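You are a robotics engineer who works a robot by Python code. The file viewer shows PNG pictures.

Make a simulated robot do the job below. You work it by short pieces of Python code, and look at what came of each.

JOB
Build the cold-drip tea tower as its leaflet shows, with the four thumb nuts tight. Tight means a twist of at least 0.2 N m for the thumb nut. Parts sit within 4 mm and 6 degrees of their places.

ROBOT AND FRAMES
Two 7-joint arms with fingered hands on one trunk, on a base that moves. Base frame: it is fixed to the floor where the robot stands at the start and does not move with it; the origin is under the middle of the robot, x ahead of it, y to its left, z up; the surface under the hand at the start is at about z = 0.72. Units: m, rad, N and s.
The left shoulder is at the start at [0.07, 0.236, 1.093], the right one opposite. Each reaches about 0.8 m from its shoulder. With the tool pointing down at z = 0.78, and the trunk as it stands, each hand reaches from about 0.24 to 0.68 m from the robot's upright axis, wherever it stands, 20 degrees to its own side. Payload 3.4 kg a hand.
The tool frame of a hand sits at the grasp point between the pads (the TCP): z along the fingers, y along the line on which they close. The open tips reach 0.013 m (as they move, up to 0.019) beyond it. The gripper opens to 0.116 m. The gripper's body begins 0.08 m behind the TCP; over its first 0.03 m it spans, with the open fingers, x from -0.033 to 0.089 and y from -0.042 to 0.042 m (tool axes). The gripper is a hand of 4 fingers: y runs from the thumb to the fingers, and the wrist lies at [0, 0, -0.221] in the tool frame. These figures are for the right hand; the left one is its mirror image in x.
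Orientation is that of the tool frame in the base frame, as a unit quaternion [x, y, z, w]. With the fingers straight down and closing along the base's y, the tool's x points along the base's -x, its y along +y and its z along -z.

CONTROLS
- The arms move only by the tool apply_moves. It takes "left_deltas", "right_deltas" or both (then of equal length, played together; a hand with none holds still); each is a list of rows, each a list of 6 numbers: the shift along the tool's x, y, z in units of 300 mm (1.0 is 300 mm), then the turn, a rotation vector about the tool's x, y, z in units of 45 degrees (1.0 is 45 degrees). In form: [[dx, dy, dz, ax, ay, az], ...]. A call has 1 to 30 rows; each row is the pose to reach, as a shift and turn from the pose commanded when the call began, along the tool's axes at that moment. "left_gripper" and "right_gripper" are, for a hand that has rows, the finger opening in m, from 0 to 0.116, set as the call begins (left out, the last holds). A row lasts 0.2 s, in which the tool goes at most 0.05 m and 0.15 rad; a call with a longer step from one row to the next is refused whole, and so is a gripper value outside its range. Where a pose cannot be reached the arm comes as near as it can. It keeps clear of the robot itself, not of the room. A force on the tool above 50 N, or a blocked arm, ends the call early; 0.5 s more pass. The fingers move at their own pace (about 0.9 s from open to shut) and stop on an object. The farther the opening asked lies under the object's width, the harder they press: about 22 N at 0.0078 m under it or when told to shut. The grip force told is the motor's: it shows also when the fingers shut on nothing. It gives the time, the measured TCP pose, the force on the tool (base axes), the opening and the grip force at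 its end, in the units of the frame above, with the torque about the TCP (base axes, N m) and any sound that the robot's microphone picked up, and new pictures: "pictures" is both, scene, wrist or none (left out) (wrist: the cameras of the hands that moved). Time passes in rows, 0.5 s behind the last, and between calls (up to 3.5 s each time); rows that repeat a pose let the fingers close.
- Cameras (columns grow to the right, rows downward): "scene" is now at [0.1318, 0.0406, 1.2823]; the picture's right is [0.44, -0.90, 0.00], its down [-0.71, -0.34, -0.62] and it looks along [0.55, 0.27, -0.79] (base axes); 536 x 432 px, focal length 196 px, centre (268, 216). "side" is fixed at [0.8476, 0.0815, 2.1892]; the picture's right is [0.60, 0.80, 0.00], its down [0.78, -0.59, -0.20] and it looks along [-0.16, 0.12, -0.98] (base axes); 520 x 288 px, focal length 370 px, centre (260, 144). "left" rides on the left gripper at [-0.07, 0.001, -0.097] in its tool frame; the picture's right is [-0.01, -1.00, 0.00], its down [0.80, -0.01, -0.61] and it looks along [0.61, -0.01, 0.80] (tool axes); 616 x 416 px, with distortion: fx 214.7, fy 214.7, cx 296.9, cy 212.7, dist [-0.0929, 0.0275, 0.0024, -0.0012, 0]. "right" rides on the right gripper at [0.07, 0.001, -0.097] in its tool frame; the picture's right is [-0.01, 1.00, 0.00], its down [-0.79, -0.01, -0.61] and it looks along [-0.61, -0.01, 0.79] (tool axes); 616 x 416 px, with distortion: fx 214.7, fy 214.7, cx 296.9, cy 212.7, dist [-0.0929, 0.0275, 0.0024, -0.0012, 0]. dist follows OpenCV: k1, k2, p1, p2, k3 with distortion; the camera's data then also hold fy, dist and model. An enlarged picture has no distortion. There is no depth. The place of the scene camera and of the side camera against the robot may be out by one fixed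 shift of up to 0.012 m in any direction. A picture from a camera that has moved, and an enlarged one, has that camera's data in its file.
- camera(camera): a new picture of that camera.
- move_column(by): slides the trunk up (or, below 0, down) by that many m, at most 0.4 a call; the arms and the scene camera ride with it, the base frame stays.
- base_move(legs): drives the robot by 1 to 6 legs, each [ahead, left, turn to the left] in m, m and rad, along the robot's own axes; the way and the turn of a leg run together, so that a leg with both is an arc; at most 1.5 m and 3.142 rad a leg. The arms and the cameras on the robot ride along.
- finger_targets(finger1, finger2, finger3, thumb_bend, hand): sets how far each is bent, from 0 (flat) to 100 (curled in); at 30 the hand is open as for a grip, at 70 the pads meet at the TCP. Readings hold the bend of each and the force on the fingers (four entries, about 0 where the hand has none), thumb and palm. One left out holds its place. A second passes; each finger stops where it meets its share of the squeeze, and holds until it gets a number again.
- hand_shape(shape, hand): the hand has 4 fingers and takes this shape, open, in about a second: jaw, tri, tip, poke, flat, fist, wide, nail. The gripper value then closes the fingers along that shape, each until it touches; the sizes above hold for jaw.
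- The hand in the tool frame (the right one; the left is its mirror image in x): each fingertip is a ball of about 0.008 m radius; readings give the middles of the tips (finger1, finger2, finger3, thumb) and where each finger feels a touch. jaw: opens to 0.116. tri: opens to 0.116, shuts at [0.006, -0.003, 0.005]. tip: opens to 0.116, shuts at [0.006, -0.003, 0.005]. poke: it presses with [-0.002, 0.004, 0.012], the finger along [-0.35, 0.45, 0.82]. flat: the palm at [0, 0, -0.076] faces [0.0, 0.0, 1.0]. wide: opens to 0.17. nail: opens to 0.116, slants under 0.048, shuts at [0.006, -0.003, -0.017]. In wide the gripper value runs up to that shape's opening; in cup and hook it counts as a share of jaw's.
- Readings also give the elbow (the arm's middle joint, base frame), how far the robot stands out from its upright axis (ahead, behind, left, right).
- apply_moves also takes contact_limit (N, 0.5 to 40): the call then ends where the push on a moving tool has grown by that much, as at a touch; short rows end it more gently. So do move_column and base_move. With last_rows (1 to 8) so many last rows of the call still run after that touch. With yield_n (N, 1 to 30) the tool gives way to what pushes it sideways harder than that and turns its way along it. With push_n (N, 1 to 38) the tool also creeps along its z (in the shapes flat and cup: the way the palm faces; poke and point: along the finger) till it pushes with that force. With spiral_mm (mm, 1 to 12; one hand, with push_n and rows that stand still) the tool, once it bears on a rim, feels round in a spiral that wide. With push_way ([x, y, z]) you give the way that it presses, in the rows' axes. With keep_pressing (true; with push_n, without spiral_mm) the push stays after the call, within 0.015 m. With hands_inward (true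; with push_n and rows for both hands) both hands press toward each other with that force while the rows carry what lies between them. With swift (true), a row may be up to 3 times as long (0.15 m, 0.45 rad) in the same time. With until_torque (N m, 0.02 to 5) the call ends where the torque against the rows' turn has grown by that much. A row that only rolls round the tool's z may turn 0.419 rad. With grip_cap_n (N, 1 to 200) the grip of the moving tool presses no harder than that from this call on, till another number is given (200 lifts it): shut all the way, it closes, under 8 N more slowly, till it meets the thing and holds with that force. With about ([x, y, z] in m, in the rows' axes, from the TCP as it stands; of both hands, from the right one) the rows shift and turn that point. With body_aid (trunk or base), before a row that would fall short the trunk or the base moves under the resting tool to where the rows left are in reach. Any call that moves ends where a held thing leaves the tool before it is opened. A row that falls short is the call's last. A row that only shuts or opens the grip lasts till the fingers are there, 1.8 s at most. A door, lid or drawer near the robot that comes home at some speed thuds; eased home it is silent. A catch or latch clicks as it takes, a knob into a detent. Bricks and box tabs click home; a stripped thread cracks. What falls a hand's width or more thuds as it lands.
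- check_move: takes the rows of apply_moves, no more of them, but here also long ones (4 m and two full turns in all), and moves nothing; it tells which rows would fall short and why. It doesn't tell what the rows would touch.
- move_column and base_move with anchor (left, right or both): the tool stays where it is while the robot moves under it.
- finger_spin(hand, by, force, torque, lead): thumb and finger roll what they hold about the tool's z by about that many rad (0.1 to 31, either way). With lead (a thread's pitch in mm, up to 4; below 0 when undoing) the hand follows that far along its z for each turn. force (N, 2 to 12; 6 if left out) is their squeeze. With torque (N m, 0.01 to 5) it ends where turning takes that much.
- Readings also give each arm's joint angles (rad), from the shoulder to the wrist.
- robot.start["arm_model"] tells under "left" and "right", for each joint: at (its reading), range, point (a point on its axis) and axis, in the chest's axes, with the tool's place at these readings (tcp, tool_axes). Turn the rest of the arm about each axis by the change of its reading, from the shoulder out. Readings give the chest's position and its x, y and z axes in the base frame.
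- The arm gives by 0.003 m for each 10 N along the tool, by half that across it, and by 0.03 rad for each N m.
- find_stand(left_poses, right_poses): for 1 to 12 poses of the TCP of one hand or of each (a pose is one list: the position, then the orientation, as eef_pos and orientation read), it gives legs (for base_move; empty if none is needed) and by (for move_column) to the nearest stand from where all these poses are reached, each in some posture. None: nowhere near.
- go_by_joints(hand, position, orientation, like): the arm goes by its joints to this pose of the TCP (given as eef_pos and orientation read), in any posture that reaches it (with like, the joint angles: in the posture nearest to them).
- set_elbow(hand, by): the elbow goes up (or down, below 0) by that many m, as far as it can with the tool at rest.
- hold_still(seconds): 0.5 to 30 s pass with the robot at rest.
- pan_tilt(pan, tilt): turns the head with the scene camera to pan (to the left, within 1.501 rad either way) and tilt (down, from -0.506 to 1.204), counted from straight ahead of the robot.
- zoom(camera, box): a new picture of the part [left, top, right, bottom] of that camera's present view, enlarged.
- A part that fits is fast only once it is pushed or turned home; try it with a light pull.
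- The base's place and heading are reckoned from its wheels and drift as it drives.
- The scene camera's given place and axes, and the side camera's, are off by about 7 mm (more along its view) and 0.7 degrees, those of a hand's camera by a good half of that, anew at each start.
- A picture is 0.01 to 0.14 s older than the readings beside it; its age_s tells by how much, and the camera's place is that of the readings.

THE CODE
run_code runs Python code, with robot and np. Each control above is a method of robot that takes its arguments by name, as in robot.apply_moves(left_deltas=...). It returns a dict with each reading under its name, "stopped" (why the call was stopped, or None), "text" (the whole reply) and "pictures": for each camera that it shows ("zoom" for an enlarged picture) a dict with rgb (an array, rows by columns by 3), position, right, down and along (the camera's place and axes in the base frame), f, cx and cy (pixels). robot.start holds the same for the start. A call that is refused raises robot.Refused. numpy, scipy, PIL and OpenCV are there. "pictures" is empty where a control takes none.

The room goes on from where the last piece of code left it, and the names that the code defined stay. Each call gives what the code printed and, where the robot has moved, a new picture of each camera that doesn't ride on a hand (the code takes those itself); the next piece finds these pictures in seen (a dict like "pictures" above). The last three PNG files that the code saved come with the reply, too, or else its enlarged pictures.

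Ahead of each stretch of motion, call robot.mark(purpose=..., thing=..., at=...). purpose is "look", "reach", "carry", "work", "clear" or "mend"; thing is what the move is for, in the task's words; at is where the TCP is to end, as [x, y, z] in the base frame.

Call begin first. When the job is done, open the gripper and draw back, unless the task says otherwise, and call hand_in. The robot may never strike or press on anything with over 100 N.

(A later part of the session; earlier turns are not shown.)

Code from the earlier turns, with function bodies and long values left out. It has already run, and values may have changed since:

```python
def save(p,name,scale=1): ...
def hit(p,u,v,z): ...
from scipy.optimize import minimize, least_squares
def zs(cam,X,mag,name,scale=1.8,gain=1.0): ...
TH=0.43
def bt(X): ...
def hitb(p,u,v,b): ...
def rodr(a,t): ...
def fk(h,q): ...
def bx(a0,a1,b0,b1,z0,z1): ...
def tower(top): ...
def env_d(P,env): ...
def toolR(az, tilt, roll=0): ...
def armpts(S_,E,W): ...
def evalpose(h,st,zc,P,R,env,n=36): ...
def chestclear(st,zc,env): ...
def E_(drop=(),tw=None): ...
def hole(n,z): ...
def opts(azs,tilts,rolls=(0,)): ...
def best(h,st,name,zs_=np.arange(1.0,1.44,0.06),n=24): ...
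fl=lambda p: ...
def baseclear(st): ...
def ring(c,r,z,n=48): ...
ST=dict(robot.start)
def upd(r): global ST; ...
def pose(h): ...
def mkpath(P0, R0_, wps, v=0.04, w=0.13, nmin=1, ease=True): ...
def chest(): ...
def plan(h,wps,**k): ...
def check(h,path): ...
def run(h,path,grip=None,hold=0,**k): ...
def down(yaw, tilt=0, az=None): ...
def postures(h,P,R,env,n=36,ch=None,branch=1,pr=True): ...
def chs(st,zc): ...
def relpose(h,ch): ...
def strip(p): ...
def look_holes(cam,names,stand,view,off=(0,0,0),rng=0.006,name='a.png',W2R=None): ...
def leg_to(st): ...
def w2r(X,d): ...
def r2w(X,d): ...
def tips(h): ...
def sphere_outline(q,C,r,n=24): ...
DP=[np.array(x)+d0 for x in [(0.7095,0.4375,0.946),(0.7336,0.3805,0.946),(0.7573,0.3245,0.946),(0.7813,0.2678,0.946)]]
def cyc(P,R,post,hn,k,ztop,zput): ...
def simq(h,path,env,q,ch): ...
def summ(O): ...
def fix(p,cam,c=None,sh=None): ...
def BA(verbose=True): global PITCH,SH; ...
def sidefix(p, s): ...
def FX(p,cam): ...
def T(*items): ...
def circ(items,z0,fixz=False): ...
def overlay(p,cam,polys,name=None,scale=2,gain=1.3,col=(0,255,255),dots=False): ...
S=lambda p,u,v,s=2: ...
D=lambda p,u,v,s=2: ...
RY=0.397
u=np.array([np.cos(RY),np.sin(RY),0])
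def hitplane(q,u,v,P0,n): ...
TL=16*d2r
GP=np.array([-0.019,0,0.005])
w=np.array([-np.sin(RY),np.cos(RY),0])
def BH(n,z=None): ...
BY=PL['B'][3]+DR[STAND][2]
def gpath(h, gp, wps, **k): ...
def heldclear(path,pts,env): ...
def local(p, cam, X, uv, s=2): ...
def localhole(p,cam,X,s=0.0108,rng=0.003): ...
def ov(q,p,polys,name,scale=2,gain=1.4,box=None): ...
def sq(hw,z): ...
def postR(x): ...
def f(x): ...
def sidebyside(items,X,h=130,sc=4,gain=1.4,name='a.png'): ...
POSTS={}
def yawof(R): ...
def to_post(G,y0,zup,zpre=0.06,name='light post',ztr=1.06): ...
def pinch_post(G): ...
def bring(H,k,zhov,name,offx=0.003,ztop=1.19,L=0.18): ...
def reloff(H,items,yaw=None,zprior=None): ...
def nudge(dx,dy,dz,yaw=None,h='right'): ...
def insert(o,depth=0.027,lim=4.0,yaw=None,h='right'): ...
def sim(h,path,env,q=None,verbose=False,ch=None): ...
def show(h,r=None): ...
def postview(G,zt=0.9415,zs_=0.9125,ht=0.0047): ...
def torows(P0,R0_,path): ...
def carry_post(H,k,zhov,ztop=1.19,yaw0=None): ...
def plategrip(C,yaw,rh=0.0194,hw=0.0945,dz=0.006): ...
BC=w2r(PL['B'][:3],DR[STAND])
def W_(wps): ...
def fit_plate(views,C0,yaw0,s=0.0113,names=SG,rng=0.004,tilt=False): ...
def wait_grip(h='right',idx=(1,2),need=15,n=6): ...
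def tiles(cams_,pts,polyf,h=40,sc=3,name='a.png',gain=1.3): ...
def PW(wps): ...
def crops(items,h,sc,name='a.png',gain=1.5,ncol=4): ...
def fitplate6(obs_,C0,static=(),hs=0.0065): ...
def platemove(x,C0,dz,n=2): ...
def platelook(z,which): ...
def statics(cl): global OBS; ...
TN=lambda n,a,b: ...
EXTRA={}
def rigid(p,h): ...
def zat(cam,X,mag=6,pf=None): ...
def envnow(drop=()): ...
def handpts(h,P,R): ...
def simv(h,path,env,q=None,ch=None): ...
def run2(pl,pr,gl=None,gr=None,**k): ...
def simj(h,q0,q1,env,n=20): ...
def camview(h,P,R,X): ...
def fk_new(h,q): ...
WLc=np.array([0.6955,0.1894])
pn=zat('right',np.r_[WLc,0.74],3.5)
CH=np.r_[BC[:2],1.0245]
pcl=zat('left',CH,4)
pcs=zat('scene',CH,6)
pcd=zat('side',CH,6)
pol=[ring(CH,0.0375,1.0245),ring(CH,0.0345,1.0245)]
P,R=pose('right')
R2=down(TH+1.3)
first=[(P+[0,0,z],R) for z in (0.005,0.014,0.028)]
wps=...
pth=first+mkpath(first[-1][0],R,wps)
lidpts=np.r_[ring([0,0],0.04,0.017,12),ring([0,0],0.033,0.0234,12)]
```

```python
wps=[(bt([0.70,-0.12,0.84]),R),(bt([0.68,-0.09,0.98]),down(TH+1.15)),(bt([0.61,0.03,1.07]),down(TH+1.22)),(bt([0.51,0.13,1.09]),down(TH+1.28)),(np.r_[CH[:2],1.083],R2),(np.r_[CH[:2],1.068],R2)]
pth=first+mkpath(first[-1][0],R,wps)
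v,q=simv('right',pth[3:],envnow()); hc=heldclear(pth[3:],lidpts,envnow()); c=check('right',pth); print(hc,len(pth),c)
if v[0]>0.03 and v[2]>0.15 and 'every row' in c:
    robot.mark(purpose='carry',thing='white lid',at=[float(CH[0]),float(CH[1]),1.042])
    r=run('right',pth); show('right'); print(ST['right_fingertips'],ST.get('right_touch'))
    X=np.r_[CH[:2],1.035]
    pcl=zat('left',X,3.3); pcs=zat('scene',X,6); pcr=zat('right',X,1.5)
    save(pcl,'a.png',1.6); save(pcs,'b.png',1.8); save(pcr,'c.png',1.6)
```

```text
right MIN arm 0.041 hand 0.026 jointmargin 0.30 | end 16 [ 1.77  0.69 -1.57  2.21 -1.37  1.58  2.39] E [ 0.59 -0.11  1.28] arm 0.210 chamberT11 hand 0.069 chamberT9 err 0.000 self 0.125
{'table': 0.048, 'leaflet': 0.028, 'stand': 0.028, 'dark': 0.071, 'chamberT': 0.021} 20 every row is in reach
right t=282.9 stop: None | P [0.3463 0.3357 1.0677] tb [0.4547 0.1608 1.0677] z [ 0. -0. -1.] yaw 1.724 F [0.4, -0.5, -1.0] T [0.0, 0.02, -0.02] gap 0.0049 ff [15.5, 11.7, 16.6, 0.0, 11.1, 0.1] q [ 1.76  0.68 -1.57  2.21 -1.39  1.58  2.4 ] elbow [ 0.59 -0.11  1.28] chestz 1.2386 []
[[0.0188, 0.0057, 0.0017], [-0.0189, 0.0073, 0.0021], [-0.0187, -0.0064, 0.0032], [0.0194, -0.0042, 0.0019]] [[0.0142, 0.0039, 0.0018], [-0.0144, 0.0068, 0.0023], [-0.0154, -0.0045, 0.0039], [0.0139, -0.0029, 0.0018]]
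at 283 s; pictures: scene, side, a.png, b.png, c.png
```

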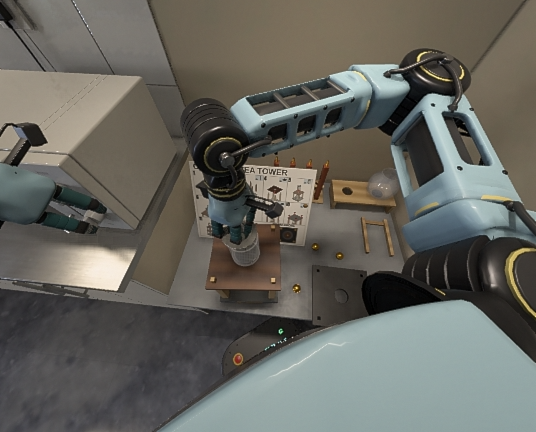

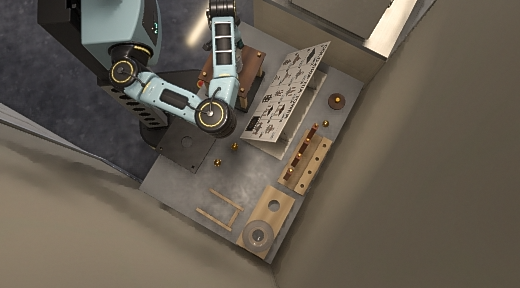

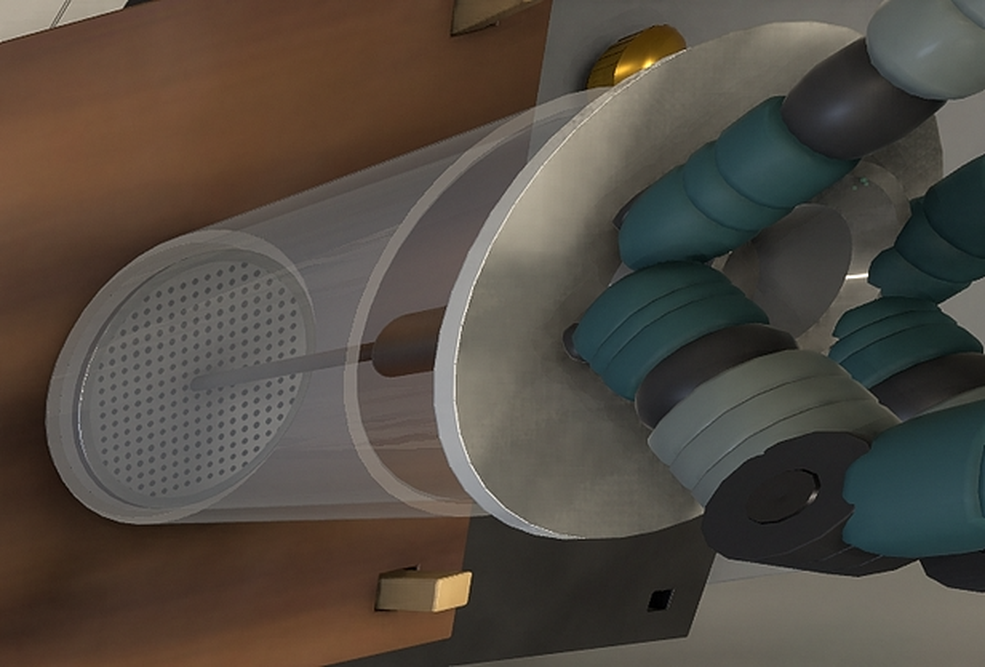

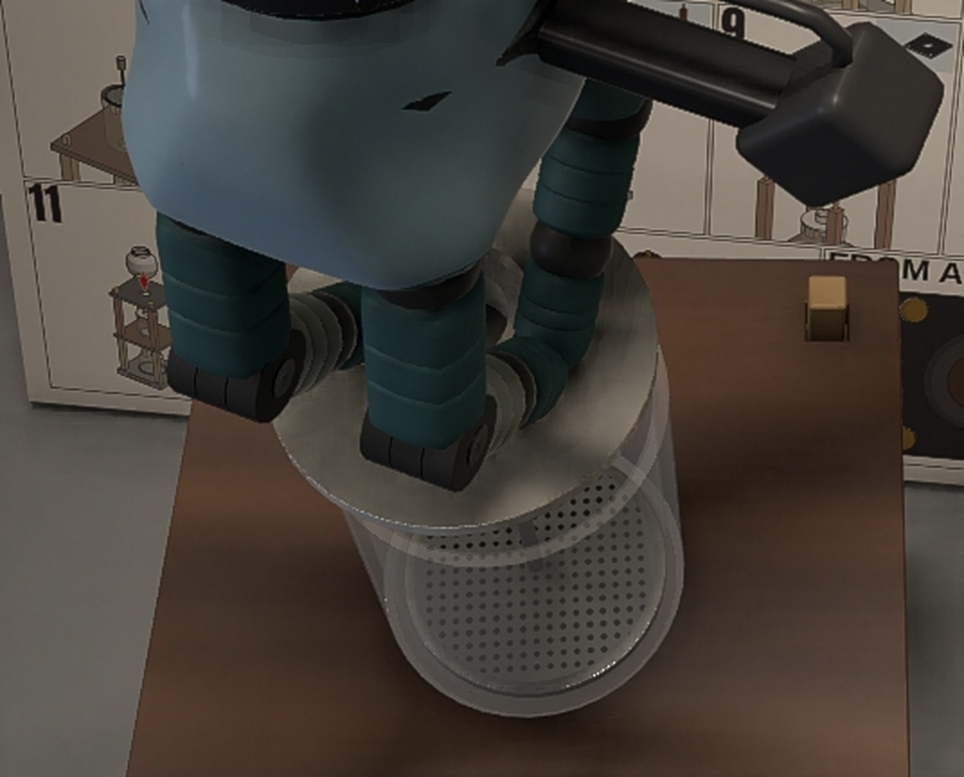

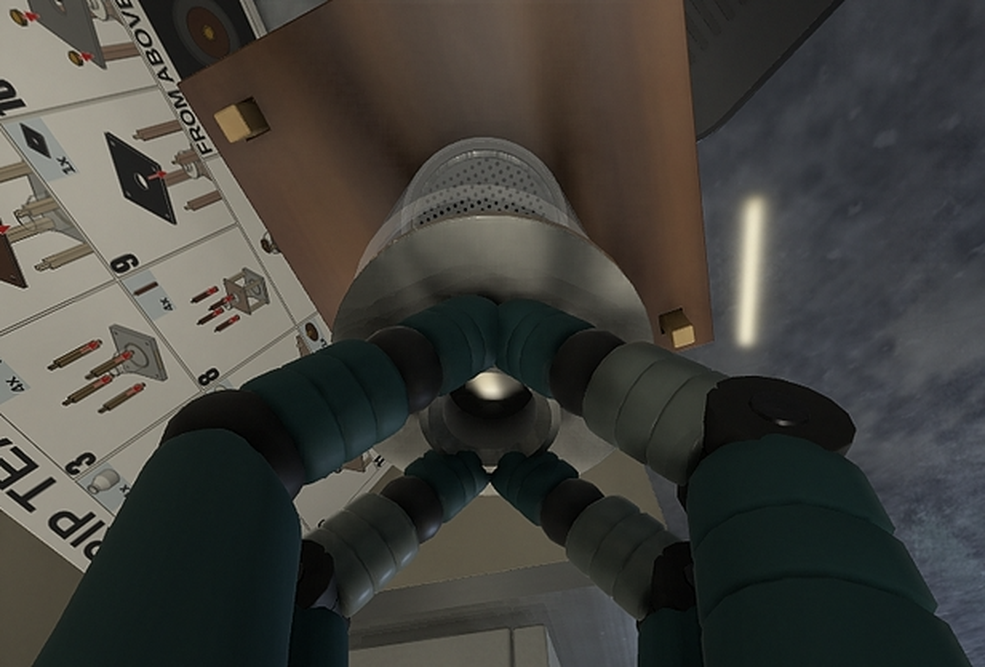

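```python
def relcirc(views,C0,rA,zA,rB,zB0,show_=True):
    # views: (p,cam,scale,ptsA(static circle),ptsB(held circle)); each camera may shift; returns offset of B from A
    def f(x):
        r=[]
        for i,(p,cam,s,A,B) in enumerate(views):
            q=dict(FX(p,cam)); q['position']=np.array(q['position'])+x[3+3*i:6+3*i]
            r+=[(np.linalg.norm(hit(q,a/s,b/s,zA)[:2]-C0[:2])-rA)/0.0003 for a,b in A]
            r+=[(np.linalg.norm(hit(q,a/s,b/s,zB0+x[2])[:2]-C0[:2]-x[:2])-rB)/0.0003 for a,b in B]
            r+=list(x[3+3*i:6+3*i]/0.003)
        return r
    r=least_squares(f,np.zeros(3+3*len(views)),x_scale=0.001); x=r.x
    print('offset',x[:3].round(4),'sd',np.sqrt(np.diag(np.linalg.inv(r.jac.T@r.jac)))[:3].round(4),'cams',x[3:].round(4),'rms',np.sqrt(np.mean(r.fun**2)).round(2))
    if show_:
        for i,((p,cam,s,A,B),nm) in enumerate(zip(views,('a.png','b.png','c.png'))):
            q=dict(FX(p,cam)); q['position']=np.array(q['position'])+x[3+3*i:6+3*i]
            ov(q,p,[y[None] for y in np.r_[ring(C0,rA,zA),ring(C0[:2]+x[:2],rB,zB0+x[2])]],nm,s,1.3)
    return x[:3]
V=[(pcl,'left',1.6,[(345,390),(352,440),(380,487),(420,510),(350,325),(378,255),(420,195),(480,140),(540,105)],[(455,380),(462,440),(490,495),(540,530),(600,538),(660,528),(470,290),(510,205),(570,130),(640,73),(720,35),(790,22),(850,30),(943,150)]),
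(pcs,'scene',1.8,[(380,545),(430,563),(480,568),(550,555),(610,520),(655,460),(668,400)],[(275,430),(310,484),(370,516),(440,527),(520,517),(590,478),(640,410),(658,330),(640,268),(290,268)]),
(pcr,'right',1.6,[(368,250),(400,212),(440,190),(480,184),(530,192),(570,220)],[(335,330),(360,272),(410,232),(490,216),(570,228),(625,275),(648,325)])]
off=relcirc(V,CH,0.0375,1.0245,0.040,1.0543)
```

```text
offset [-0.003   0.0022 -0.0005] sd [0.0001 0.0001 0.0002] cams [-0.0026  0.      0.0006 -0.0008  0.0009 -0.0035 -0.0031  0.002   0.0015] rms 1.21
at 283 s; pictures: a.png, b.png, c.png
```

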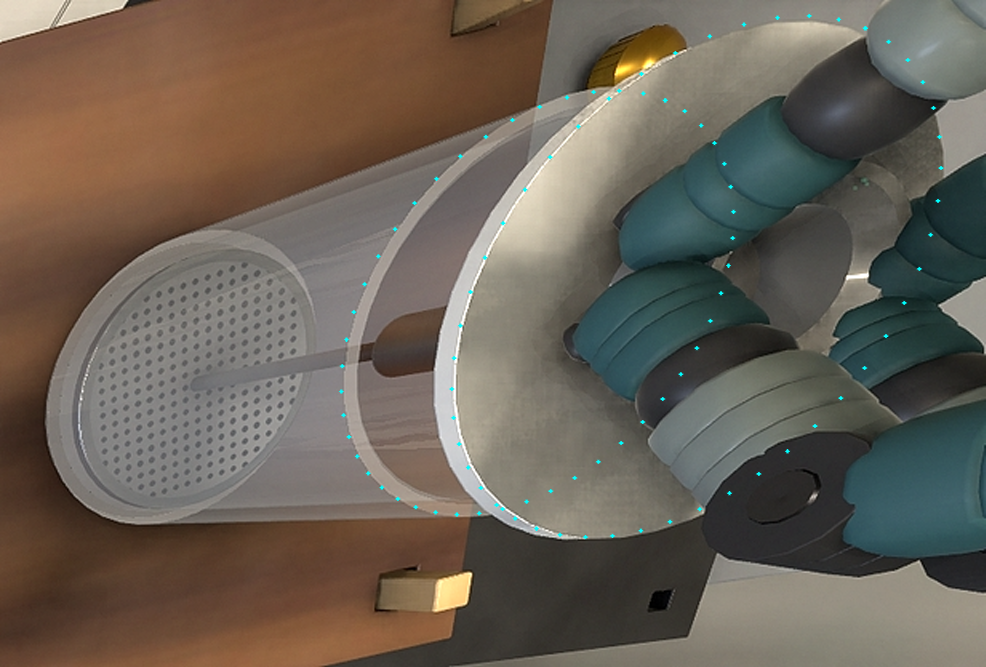

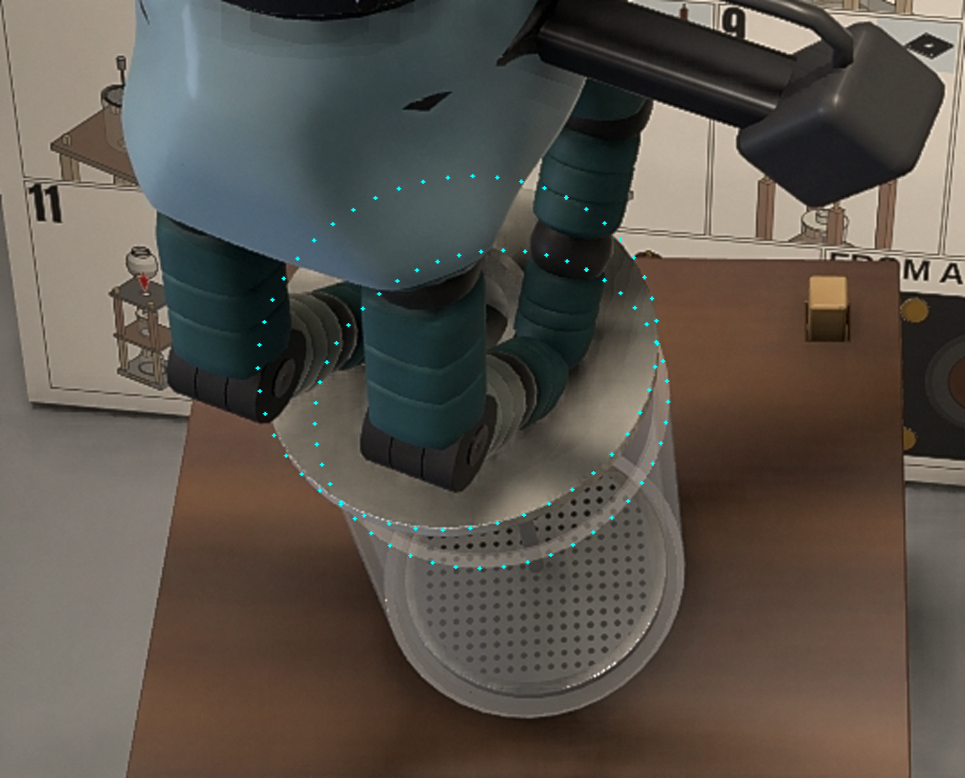

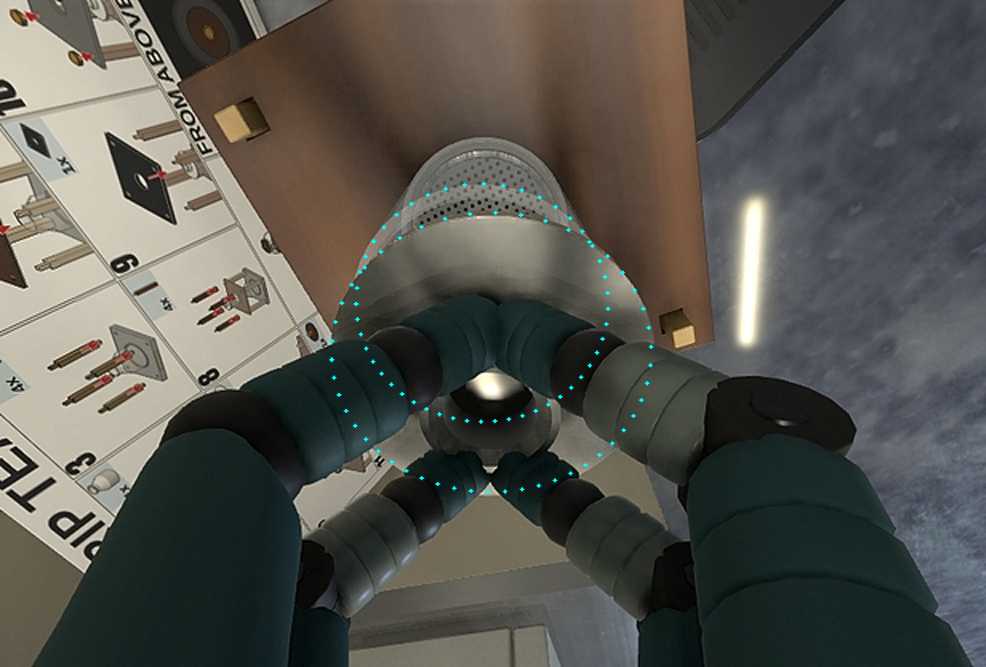

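```python
P,R=pose('right'); d=np.array([0.003,-0.0022,0])
r=run('right',[(P+d*min(1,z/0.008)+[0,0,-z],R) for z in (0.004,0.008,0.012,0.016,0.020,0.023,0.026,0.029)],contact_limit=3); show('right'); print('moved',pose('right')[0]-P, ST['right_fingertips'])
X=np.r_[CH[:2],1.025]
pcl=zat('left',X,3.3); pcs=zat('scene',X,6)
pol=[ring(CH,0.040,1.0285)]
overlay(pcl,'left',pol,'a.png',1.6,1.2,dots=True); overlay(pcs,'scene',pol,'b.png',1.8,1.3,dots=True)
```

```text
right t=285.2 stop: stopped in row 8 (right hand): the force on the tool changed by as much as was asked; the commanded pose now lies on the row's line, as far along as the tool got | P [0.3476 0.334  1.0435] tb [0.4552 0.1587 1.0435] z [ 0.003  0.    -1.   ] yaw 1.724 F [-0.7, -0.3, 0.1] T [0.03, 0.01, 0.01] gap 0.0047 ff [16.5, 12.6, 18.3, 0.0, 11.8, 0.1] q [ 1.72  0.7  -1.61  2.23 -1.46  1.54  2.4 ] elbow [ 0.59 -0.12  1.27] chestz 1.2385 []
moved [ 0.0013 -0.0017 -0.0242] [[0.0188, 0.0057, 0.0017], [-0.0189, 0.0073, 0.0021], [-0.0187, -0.0064, 0.0032], [0.0194, -0.0042, 0.0019]]
at 285 s; pictures: scene, side, a.png, b.png
```

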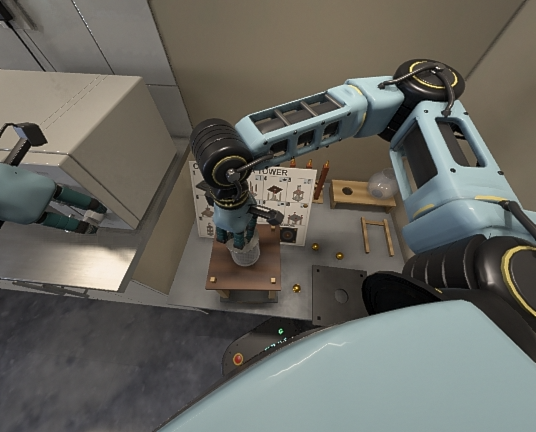

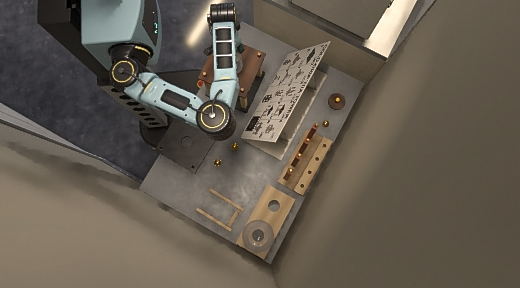

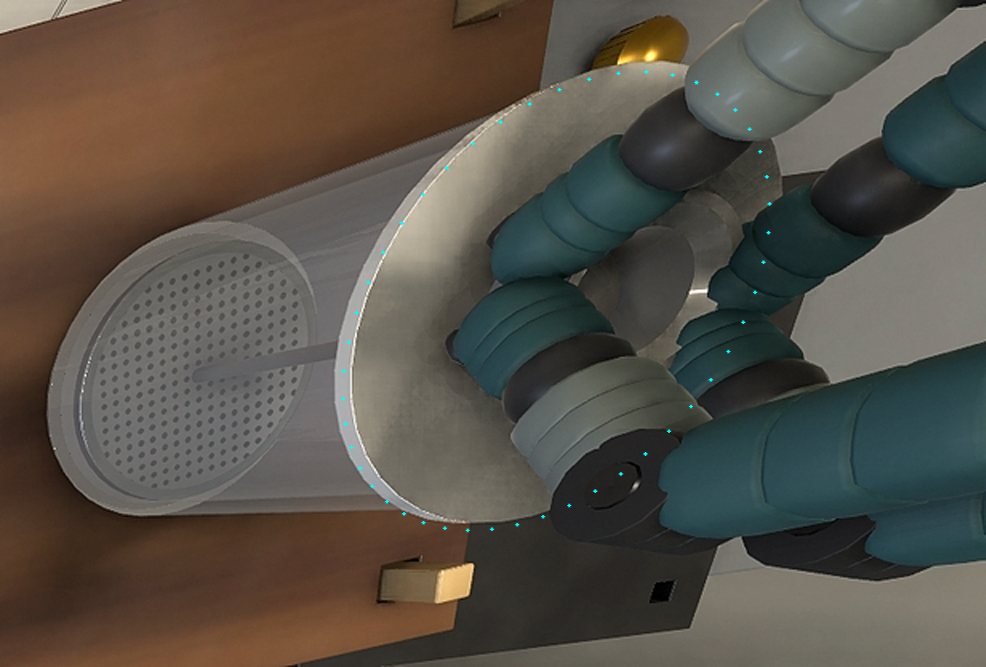

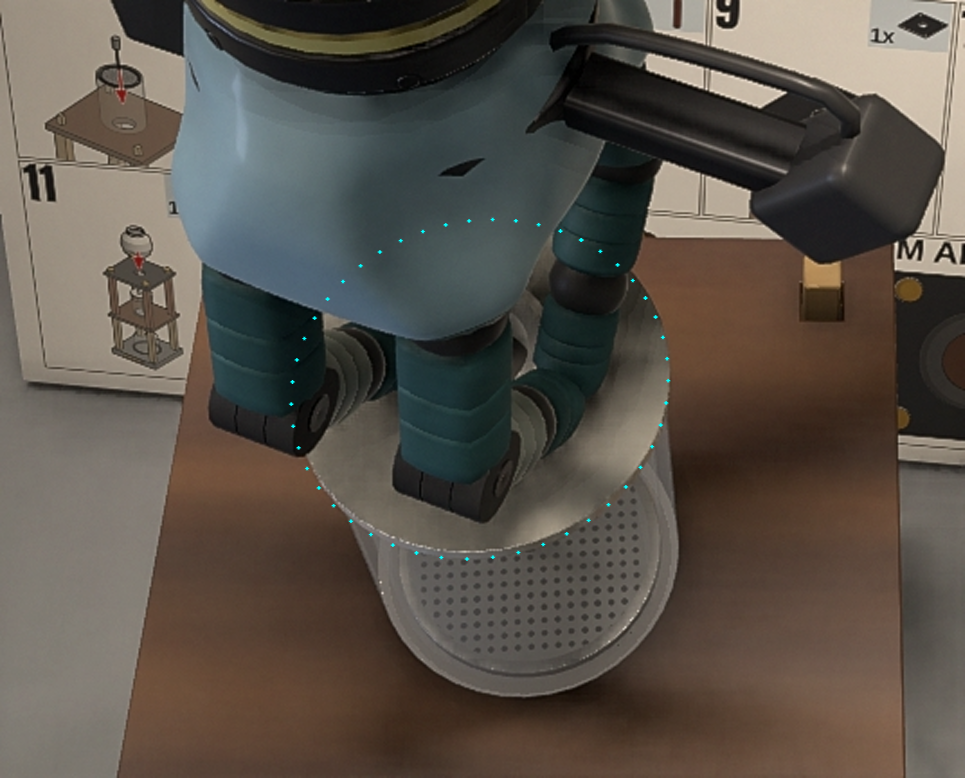

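```python
EXTRA['chamberT']=bx(0.456-0.04,0.456+0.04,0.16-0.04,0.16+0.04,0.92,1.042)
ZGD=0.909; LD=0.181; ZHOV=0.942+LD+0.010
def p_topost(P,R,G,ztr=1.10,zup=None,zpre=0.06):
    g=P+R@GP; y0=yawof(R); y0=y0+2*np.pi*(y0<-1.5); t0=np.arccos(-R[2,2]); f=lambda t:down(y0+(RY-y0)*t,t0+(TL-t0)*min(1,2*t))
    up=np.r_[g[:2],zup]; pre=G+[0,0,zpre]
    m1=np.r_[g[:2]*0.7+G[:2]*0.3,max(ztr,zup+0.01)]; m2=np.r_[g[:2]*0.3+G[:2]*0.7,ztr]
    wps=[(up,f(0)),(m1,f(0.4)),(m2,f(0.85)),(pre+[0,0,0.045]-u*0.01,f(1)),(pre,f(1))]
    return [(P,R)]*2+mkpath(P,R,W_(wps))
def p_carry(P,R,H,k,zhov,via=None,ztop=1.195):
    G=P+R@GP; Y=BY+k*np.pi/2; f=lambda t:down(RY+(Y-RY)*t,TL)
    over=G-u*0.16; over[2]=ztop
    mid=np.r_[over[:2]*0.4+H[:2]*0.6,ztop-0.01] if via is None else np.r_[via[:2],ztop-0.005]
    a=[(P+[0,0,z],R) for z in (0.008,0.02,0.036)]
    wps=[(G+[0,0,0.17]-u*0.005,f(0)),(np.r_[(G-u*0.045)[:2],ztop-0.01],f(0.12)),(over,f(0.42)),(mid,f(0.8)),(np.r_[H[:2],zhov+0.035],f(1)),(np.r_[H[:2],zhov],f(1))]
    return a+mkpath(a[-1][0],R,W_(wps))
def simall(zc,order,verbose=False):
    global POSTS
    keep=dict(POSTS); ch=(np.r_[chest()[0][:2],zc],chest()[1]); dz=zc-chest()[0][2]
    P,R=pose('right'); P=P+[0,0,dz]; q=np.array(ST['right_joint angles']); zup=max(1.075,P[2]+0.02)
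    for i,(n,k,via) in enumerate(order):
        G=np.r_[DP[i][:2],ZGD]; Rg=down(RY,TL)
        a=p_topost(P,R,G,ztr=1.12 if i==0 else 1.15,zup=zup); print(n,'to   ',end=''); v,q=simv('right',a,envnow(),q,ch)
        print(n,'pinch',end=''); v,q=simv('right',mkpath(*a[-1],[(G-Rg@GP,Rg)]),envnow(['dark']),q,ch)
        b=p_carry(G-Rg@GP,Rg,BH(n),k,ZHOV,via); print(n,'carry',end=''); v,q=simv('right',b,envnow(['dark']),q,ch)
        pts=np.array([GP+Rg.T@np.array([0,0,-z]) for z in np.linspace(0,LD,10)]); print('   ',len(b),heldclear(b[4:-2],pts,envnow(['dark'])))
        P,R=b[-1]; P=P-[0,0,0.0275]; POSTS[n]=1.14; zup=1.175
    POSTS=keep
order=[('fl',1,bt([0.52,0.245,0])),('bl',1,None),('fr',2,bt([0.52,0.065,0])),('br',1,None)]
for zc in (1.2385,1.32): print('ZC',zc); simall(zc,order)
```

```text
ZC 1.2385
fl to   right MIN arm 0.142 hand 0.026 jointmargin 0.17 | end 18 [ 1.56  0.84 -1.74  1.36 -1.8   1.29  2.77] E [ 0.59 -0.15  1.23] arm 0.142 leaflet11 hand 0.035 leaflet9 err 0.000 self 0.140
fl pinchright MIN arm 0.082 hand -0.007 jointmargin 0.21 | end 1 [ 1.46  0.8  -1.78  1.29 -1.84  1.17  2.79] E [ 0.59 -0.14  1.21] arm 0.082 leaflet11 hand -0.007 leaflet5 err 0.000 self 0.136
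fl carryright MIN arm 0.090 hand -0.003 jointmargin 0.21 | end 24 [ 1.88  0.56 -1.42  2.3  -1.35  1.42  2.3 ] E [ 0.58 -0.08  1.32] arm 0.251 chamberT11 hand 0.109 chamberT9 err 0.000 self 0.082
    25 {'leaflet': 0.027, 'tower': 0.066, 'post_fl': 0.048, 'post_bl': 0.067, 'chamberT': 0.039}
bl to   right MIN arm 0.136 hand 0.025 jointmargin 0.18 | end 22 [ 1.61  1.04 -1.8   1.51 -1.8   1.26  2.73] E [ 0.58 -0.21  1.24] arm 0.142 leaflet11 hand 0.033 leaflet9 err 0.000 self 0.156
bl pinchright MIN arm 0.082 hand -0.005 jointmargin 0.24 | end 1 [ 1.5   1.   -1.84  1.45 -1.84  1.12  2.76] E [ 0.58 -0.19  1.22] arm 0.082 leaflet11 hand -0.005 leaflet5 err 0.000 self 0.152
bl carryright MIN arm 0.090 hand -0.001 jointmargin 0.25 | end 23 [ 1.85  0.77 -1.54  1.99 -1.34  1.42  1.76] E [ 0.58 -0.14  1.3 ] arm 0.204 post_fl11 hand 0.087 post_fl8 err 0.000 self 0.131
    24 {'leaflet': 0.026, 'tower': 0.065, 'post_bl': 0.047, 'chamberT': 0.049}
fr to   right MIN arm 0.104 hand 0.025 jointmargin 0.35 | end 21 [ 1.68  1.23 -1.88  1.62 -1.79  1.22  2.65] E [ 0.55 -0.25  1.24] arm 0.116 rightwall5 hand 0.034 leaflet10 err 0.000 self 0.169
fr pinchright MIN arm 0.082 hand -0.003 jointmargin 0.31 | end 1 [ 1.57  1.17 -1.93  1.55 -1.83  1.07  2.69] E [ 0.56 -0.24  1.23] arm 0.082 leaflet11 hand -0.003 leaflet5 err 0.000 self 0.166
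fr carryright MIN arm 0.049 hand 0.001 jointmargin 0.14 | end 33 [ 1.96  0.99 -1.53  2.37 -0.9   1.56  0.37] E [ 0.57 -0.2   1.31] arm 0.170 rightwall5 hand 0.086 post_fl7 err 0.000 self 0.117
    34 {'leaflet': 0.026, 'tower': 0.065, 'post_fr': 0.047, 'post_br': 0.069, 'chamberT': 0.041}
br to   right MIN arm 0.037 hand 0.025 jointmargin 0.10 | end 32 [ 1.73  1.4  -1.92  1.67 -1.8   1.21  2.53] E [ 0.53 -0.29  1.24] arm 0.077 rightwall5 hand 0.032 leaflet10 err 0.000 self 0.179
br pinchright MIN arm 0.082 hand 0.026 jointmargin 0.43 | end 1 [ 1.62  1.34 -1.98  1.61 -1.83  1.04  2.58] E [ 0.54 -0.28  1.23] arm 0.089 rightwall5 hand 0.026 leaflet3 err 0.000 self 0.176
br carryright MIN arm 0.023 hand 0.030 jointmargin 0.12 | end 23 [ 2.06  1.36 -1.67  2.34 -1.22  1.49  1.54] E [ 0.53 -0.29  1.28] arm 0.082 rightwall5 hand 0.087 post_fr8 err 0.000 self 0.159
    24 {'leaflet': 0.061, 'stand': 0.071, 'tower': 0.064, 'post_br': 0.047, 'chamberT': 0.049}
ZC 1.32
fl to   right MIN arm 0.142 hand 0.035 jointmargin 0.11 | end 18 [ 1.42  0.78 -1.78  1.25 -1.85  1.12  2.79] E [ 0.59 -0.14  1.28] arm 0.142 leaflet11 hand 0.035 leaflet9 err 0.000 self 0.134
fl pinchright MIN arm 0.083 hand -0.007 jointmargin 0.21 | end 1 [ 1.31  0.69 -1.81  1.1  -1.87  1.    2.78] E [ 0.58 -0.12  1.25] arm 0.083 leaflet11 hand -0.007 leaflet5 err 0.000 self 0.125
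fl carryright MIN arm 0.090 hand -0.003 jointmargin 0.14 | end 24 [ 1.74  0.56 -1.6   2.37 -1.63  1.31  2.36] E [ 0.59 -0.08  1.36] arm 0.251 chamberT11 hand 0.109 chamberT9 err 0.000 self 0.079
    25 {'leaflet': 0.027, 'tower': 0.066, 'post_fl': 0.048, 'post_bl': 0.067, 'chamberT': 0.039}
bl to   right MIN arm 0.136 hand 0.025 jointmargin 0.13 | end 22 [ 1.45  0.97 -1.84  1.41 -1.86  1.08  2.77] E [ 0.58 -0.19  1.29] arm 0.142 leaflet11 hand 0.033 leaflet9 err 0.000 self 0.150
bl pinchright MIN arm 0.082 hand -0.005 jointmargin 0.23 | end 1 [ 1.34  0.89 -1.87  1.28 -1.88  0.95  2.77] E [ 0.58 -0.17  1.27] arm 0.082 leaflet11 hand -0.005 leaflet5 err 0.000 self 0.143
bl carryright MIN arm 0.074 hand -0.001 jointmargin 0.23 | end 23 [ 1.73  0.79 -1.66  2.06 -1.52  1.27  1.79] E [ 0.59 -0.14  1.35] arm 0.204 post_fl11 hand 0.087 post_fl8 err 0.000 self 0.135
    24 {'leaflet': 0.026, 'tower': 0.065, 'post_bl': 0.047, 'chamberT': 0.049}
fr to   right MIN arm 0.106 hand 0.025 jointmargin 0.30 | end 21 [ 1.51  1.15 -1.92  1.52 -1.85  1.03  2.7 ] E [ 0.56 -0.23  1.3 ] arm 0.133 rightwall5 hand 0.034 leaflet10 err 0.000 self 0.164
fr pinchright MIN arm 0.082 hand -0.003 jointmargin 0.28 | end 1 [ 1.39  1.06 -1.96  1.39 -1.87  0.88  2.73] E [ 0.57 -0.21  1.28] arm 0.082 leaflet11 hand -0.003 leaflet5 err 0.000 self 0.157
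fr carryright MIN arm 0.032 hand 0.001 jointmargin 0.06 | end 33 [ 1.82  1.01 -1.71  2.45 -1.17  1.41  0.35] E [ 0.57 -0.2   1.36] arm 0.169 rightwall5 hand 0.086 post_fl7 err 0.000 self 0.115
    34 {'leaflet': 0.026, 'tower': 0.065, 'post_fr': 0.047, 'post_br': 0.069, 'chamberT': 0.041}
br to   right MIN arm 0.021 hand 0.025 jointmargin 0.02 | end 32 [ 1.56  1.32 -1.98  1.58 -1.84  0.98  2.59] E [ 0.54 -0.27  1.31] arm 0.094 rightwall5 hand 0.032 leaflet10 err 0.000 self 0.175
br pinchright MIN arm 0.091 hand 0.026 jointmargin 0.37 | end 1 [ 1.43  1.21 -2.03  1.45 -1.84  0.82  2.63] E [ 0.55 -0.25  1.29] arm 0.091 leaflet11 hand 0.026 leaflet3 err 0.000 self 0.168
br carryright MIN arm 0.006 hand 0.030 jointmargin 0.09 | end 23 [ 1.9   1.41 -1.81  2.42 -1.46  1.31  1.53] E [ 0.52 -0.29  1.34] arm 0.075 rightwall5 hand 0.087 post_fr8 err 0.000 self 0.157
    24 {'leaflet': 0.061, 'stand': 0.071, 'tower': 0.064, 'post_br': 0.047, 'chamberT': 0.049}
at 285 s; pictures: none, as the robot has not moved
```

```python
YP=RY+np.pi/2
def p_topost(P,R,G,ztr=1.10,zup=None,zpre=0.06,via=None):
    g=P+R@GP; y0=yawof(R); y0=y0+2*np.pi*(y0<-1.5); t0=np.arccos(min(1,-R[2,2])); f=lambda t:down(y0+(YP-y0)*t,t0+(TL-t0)*min(1,2*t))
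    up=np.r_[g[:2],zup]; pre=G+[0,0,zpre]
    m1=np.r_[g[:2]*0.7+G[:2]*0.3 if via is None else via[:2],max(ztr,zup+0.01)]; m2=np.r_[m1[:2]*0.42+G[:2]*0.58,ztr]
    wps=[(up,f(0)),(m1,f(0.4)),(m2,f(0.85)),(pre+[0,0,0.045]-u*0.01,f(1)),(pre,f(1))]
    return [(P,R)]*2+mkpath(P,R,W_(wps))
def p_carry(P,R,H,k,zhov,via=None,ztop=1.195,bo=0.0):
    G=P+R@GP; Y=BY+k*np.pi/2; f=lambda t:down(YP+(Y-YP)*t,TL)
    over=G-u*0.14+w*bo; over[2]=ztop
    mid=np.r_[over[:2]*0.4+H[:2]*0.6,ztop-0.01] if via is None else np.r_[via[:2],ztop-0.005]
    a=[(P+[0,0,z],R) for z in (0.008,0.02,0.036)]
    wps=[(G+[0,0,0.17]-u*0.005,f(0)),(np.r_[(G-u*0.04+w*bo*0.2)[:2],ztop-0.01],f(0.12)),(over,f(0.42)),(mid,f(0.8)),(np.r_[H[:2],zhov+0.035],f(1)),(np.r_[H[:2],zhov],f(1))]
    return a+mkpath(a[-1][0],R,W_(wps))
def simall(zc,order):
    global POSTS
    keep=dict(POSTS); ch=(np.r_[chest()[0][:2],zc],chest()[1]); dz=zc-chest()[0][2]
    P,R=pose('right'); P=P+[0,0,dz]; q=np.array(ST['right_joint angles']); zup=max(1.075,P[2]+0.02)
    for j,(i,n,k,via,bo,via0) in enumerate(order):
        G=np.r_[DP[i][:2],ZGD]; Rg=down(YP,TL)
        a=p_topost(P,R,G,ztr=1.09 if j==0 else 1.13,zup=zup,via=via0); print(n,'to   ',end=''); v,q=simv('right',a,envnow(),q,ch)
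        print(n,'pinch',end=''); v,q=simv('right',mkpath(*a[-1],[(G-Rg@GP,Rg)]),envnow(['dark']),q,ch)
        b=p_carry(G-Rg@GP,Rg,BH(n),k,ZHOV,via,bo=bo); print(n,'carry',end=''); v,q=simv('right',b,envnow(['dark']),q,ch)
        pts=np.array([GP+Rg.T@np.array([0,0,-z]) for z in np.linspace(0,LD,10)]); print('   ',len(a),len(b),heldclear(b[4:-2],pts,envnow(['dark'])))
        P,R=b[-1]; P=P-[0,0,0.0275]; POSTS[n]=1.14; zup=1.175
    POSTS=keep
print(u,w)
order=[(3,'fl',1,bt([0.54,0.235,0]),0.12,None),(2,'bl',1,None,0.10,None),(1,'fr',2,bt([0.52,0.07,0]),0.02,None),(0,'br',1,None,0.0,bt([0.53,0.09,0]))]
simall(1.2385,order)
```

```text
[0.9222 0.3867 0.    ] [-0.3867  0.9222  0.    ]
fl to   right MIN arm 0.057 hand 0.026 jointmargin 0.19 | end 17 [ 1.48  1.33 -1.64  1.2  -1.28  1.29  0.44] E [ 0.54 -0.28  1.23] arm 0.076 backwall11 hand 0.060 dark7 err 0.000 self 0.175
fl pinchright MIN arm 0.076 hand 0.063 jointmargin 0.79 | end 1 [ 1.36  1.27 -1.69  1.12 -1.21  1.14  0.37] E [ 0.55 -0.26  1.21] arm 0.076 backwall11 hand 0.069 backwall7 err 0.000 self 0.172
fl carryright MIN arm 0.076 hand 0.063 jointmargin 0.18 | end 25 [ 1.95  0.57 -1.48  2.3  -1.32  1.36  2.29] E [ 0.57 -0.09  1.33] arm 0.251 chamberT11 hand 0.109 chamberT9 err 0.000 self 0.082
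    18 26 {'leaflet': 0.028, 'stand': 0.072, 'tower': 0.068, 'post_fl': 0.05, 'post_bl': 0.067, 'chamberT': 0.037}
bl to   right MIN arm 0.074 hand 0.025 jointmargin 0.18 | end 20 [ 1.47  1.21 -1.62  1.2  -1.32  1.27  0.57] E [ 0.56 -0.25  1.22] arm 0.074 backwall11 hand 0.038 leaflet8 err 0.000 self 0.168
bl pinchright MIN arm 0.074 hand 0.030 jointmargin 0.81 | end 1 [ 1.35  1.16 -1.65  1.13 -1.28  1.13  0.51] E [ 0.56 -0.24  1.21] arm 0.074 backwall11 hand 0.041 leaflet8 err 0.000 self 0.164
bl carryright MIN arm 0.074 hand 0.030 jointmargin 0.23 | end 20 [ 1.83  0.77 -1.51  1.99 -1.36  1.44  1.77] E [ 0.58 -0.14  1.3 ] arm 0.204 post_fl11 hand 0.087 post_fl8 err 0.000 self 0.132
    21 21 {'leaflet': 0.029, 'tower': 0.067, 'post_bl': 0.05, 'chamberT': 0.048}
fr to   right MIN arm 0.071 hand 0.025 jointmargin 0.40 | end 17 [ 1.47  1.06 -1.61  1.15 -1.34  1.26  0.67] E [ 0.57 -0.21  1.22] arm 0.071 backwall11 hand 0.034 leaflet10 err 0.000 self 0.157
fr pinchright MIN arm 0.071 hand 0.032 jointmargin 0.81 | end 1 [ 1.36  1.01 -1.63  1.07 -1.32  1.13  0.61] E [ 0.57 -0.2   1.2 ] arm 0.071 backwall11 hand 0.043 leaflet8 err 0.000 self 0.153
fr carryright MIN arm 0.071 hand 0.032 jointmargin 0.13 | end 24 [ 1.81  0.98 -1.38  2.37 -0.94  1.63  0.42] E [ 0.58 -0.19  1.29] arm 0.176 rightwall5 hand 0.086 post_fl7 err 0.000 self 0.117
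    18 25 {'leaflet': 0.029, 'tower': 0.065, 'post_fr': 0.048, 'post_br': 0.068, 'chamberT': 0.042}
br to   right MIN arm 0.069 hand 0.025 jointmargin 0.10 | end 21 [ 1.49  0.89 -1.64  1.04 -1.34  1.24  0.73] E [ 0.59 -0.16  1.22] arm 0.069 backwall11 hand 0.036 leaflet10 err 0.000 self 0.143
br pinchright MIN arm 0.069 hand 0.034 jointmargin 0.82 | end 1 [ 1.38  0.84 -1.65  0.95 -1.32  1.13  0.67] E [ 0.59 -0.15  1.2 ] arm 0.069 backwall11 hand 0.044 leaflet8 err 0.000 self 0.138
br carryright MIN arm 0.069 hand 0.033 jointmargin 0.17 | end 18 [ 1.92  1.36 -1.52  2.34 -1.23  1.52  1.55] E [ 0.53 -0.28  1.27] arm 0.084 rightwall5 hand 0.087 post_fr8 err 0.000 self 0.159
    22 19 {'leaflet': 0.029, 'tower': 0.067, 'post_br': 0.049, 'chamberT': 0.051}
at 285 s; pictures: none, as the robot has not moved
```

```python
def go_dark(i,zup,ztr,via=None,**kw):
    G=np.r_[DP[i][:2],ZGD]; P,R=pose('right')
    pth=p_topost(P,R,G,ztr=ztr,zup=zup,via=via); v,q=simv('right',pth,envnow()); c=check('right',pth); print(len(pth),c)
    if 'every row' in c and v[0]>0.03 and v[1]>0.015:
        robot.mark(purpose='reach',thing='dark post',at=[float(x) for x in G-down(YP,TL)@GP])
        r=run('right',pth,grip=0.031,**kw); show('right'); print('err',pose('right')[0]-pth[-1][0])
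    return G
def darkview(G):
    p=zat('right',G+[0,0,0.02],2.5); q=FX(p,'right')
    ov(q,p,[ring(G,0.0037,0.9435,12),np.r_[G[:2],0.920]+sq(0.0097,0)@Rz(RY).T],'a.png',1.6,1.4); return p
P,R=pose('right')
robot.mark(purpose='clear',thing='white lid',at=[float(P[0]),float(P[1]),1.075])
r=run('right',[(P,R)]*2+[(P+[0,0,0.004],R)],grip=0.031,grip_cap_n=200); show('right')
G=go_dark(3,1.085,1.10)
pv=darkview(G)
X=np.r_[CH[:2],1.025]; pcl=zat('left',X,3.3); pcd=zat('side',X,6); pol=[ring(CH,0.040,1.0285),ring(CH,0.016,1.0415)]
overlay(pcl,'left',pol,'b.png',1.4,1.2,dots=True); overlay(pcd,'side',pol,'c.png',1.6,1.1,dots=True)
```

```text
right t=287.0 stop: None | P [0.3486 0.3356 1.0466] tb [0.4568 0.1597 1.0466] z [ 0.003  0.    -1.   ] yaw 1.724 F [-0.2, 0.1, 0.2] T [0.0, -0.01, -0.01] gap 0.0317 ff [0.0, 0.1, 0.0, 0.1, 0.0, 0.0] q [ 1.72  0.7  -1.61  2.23 -1.45  1.55  2.4 ] elbow [ 0.59 -0.12  1.27] chestz 1.2386 []
right MIN arm 0.059 hand 0.029 jointmargin 0.21 | end 17 [ 1.47  1.33 -1.63  1.2  -1.28  1.29  0.44] E [ 0.54 -0.28  1.23] arm 0.076 backwall11 hand 0.060 dark7 err 0.000 self 0.175
18 every row is in reach
right t=291.8 stop: None | P [0.7895 0.2459 0.9689] tb [ 0.8201 -0.1056  0.9689] z [-0.107  0.254 -0.961] yaw 1.966 F [-0.1, -0.1, 0.8] T [-0.05, -0.01, 0.01] gap 0.0322 ff [0.0, 0.0, 0.1, 0.0, 0.0, 0.0] q [ 1.36  1.34 -1.5   1.22 -1.32  1.29  0.46] elbow [ 0.53 -0.28  1.23] chestz 1.2446 []
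err [-0.0011 -0.0004  0.0003]
at 292 s; pictures: scene, side, a.png, b.png, c.png
```

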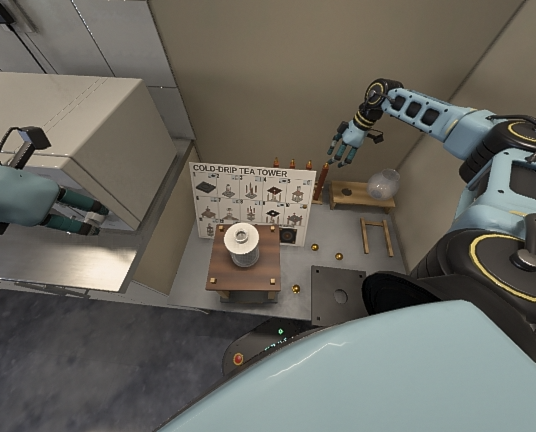

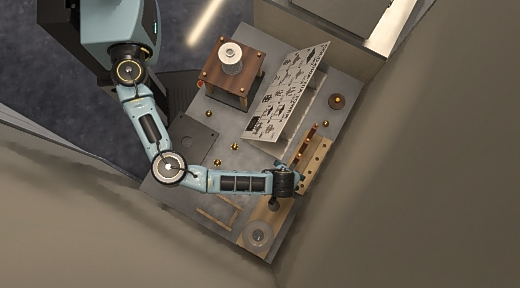

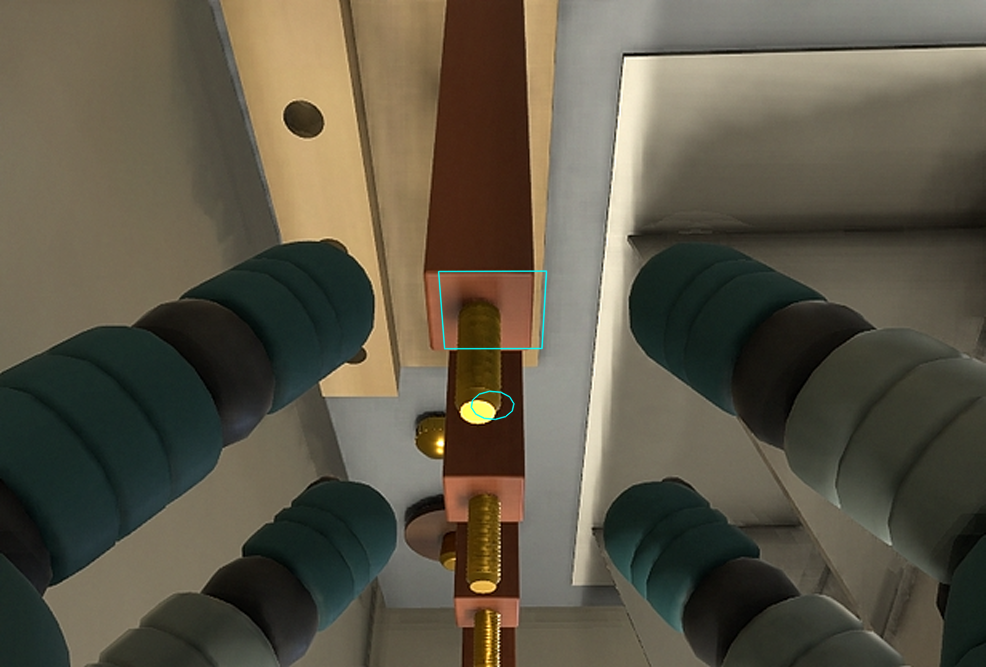

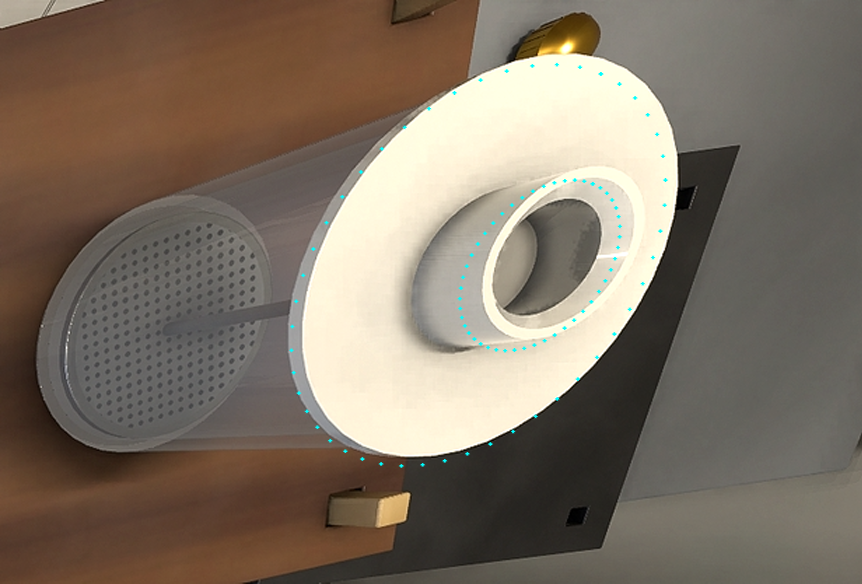

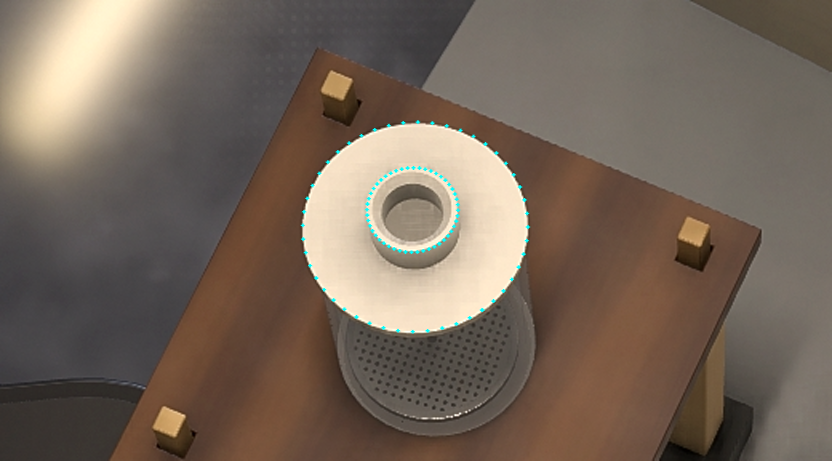

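```python
def shoulderfit(p,pts,s=1.6,z=0.920):
    q=FX(p,'right'); X=np.array([hit(q,a/s,b/s,z) for a,b in pts]); print('sides',np.linalg.norm(X-np.roll(X,1,0),axis=1).round(4)); return X.mean(0)
Gm=shoulderfit(pv,[(425,271),(534,271),(532,349),(430,349)]); print(Gm-G, hit(FX(pv,'right'),478/1.6,411/1.6,0.9435)-Gm)
def pinch_dark(Gm):
    Rg=down(YP,TL); Tg=np.r_[Gm[:2],ZGD]-Rg@GP
    r=run('right',plan('right',[(Tg+[0,0,0.04],Rg),(Tg,Rg)],v=0.02)); print('err',pose('right')[0]-Tg,ST['right_wrist_force'],ST['right_finger forces'])
    P,R=pose('right'); r=run('right',[(P,R)]*2,grip=0.0); ok=wait_grip(); print('grip',ST['right_finger forces'],ST['right_fingertips'],ST.get('right_touch'),ST['right_wrist_force'])
    return ok
ok=pinch_dark(Gm); pv2=darkview(np.r_[Gm[:2],ZGD])
```

```text
sides [0.0196 0.0196 0.0196 0.0203]
[0.0022 0.0009 0.011 ] [-0.0004  0.0013  0.0235]
err [ 0.0022 -0.0007 -0.0009] [0.3, -0.5, -0.6] [0.1, 0.0, 0.1, 0.1, 0.1, 0.0]
grip [0.2, 18.1, 18.1, 0.1, 0.0, 0.0] [[0.0195, 0.0071, 0.0046], [-0.0197, 0.0159, 0.0041], [-0.0182, -0.0145, 0.0039], [0.0175, -0.0028, 0.0035]] [None, [-0.0188, 0.0097, 0.0033], [-0.0188, -0.0104, 0.0034], None] [0.3, 0.4, -0.7]
at 296 s; pictures: scene, side, a.png
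```

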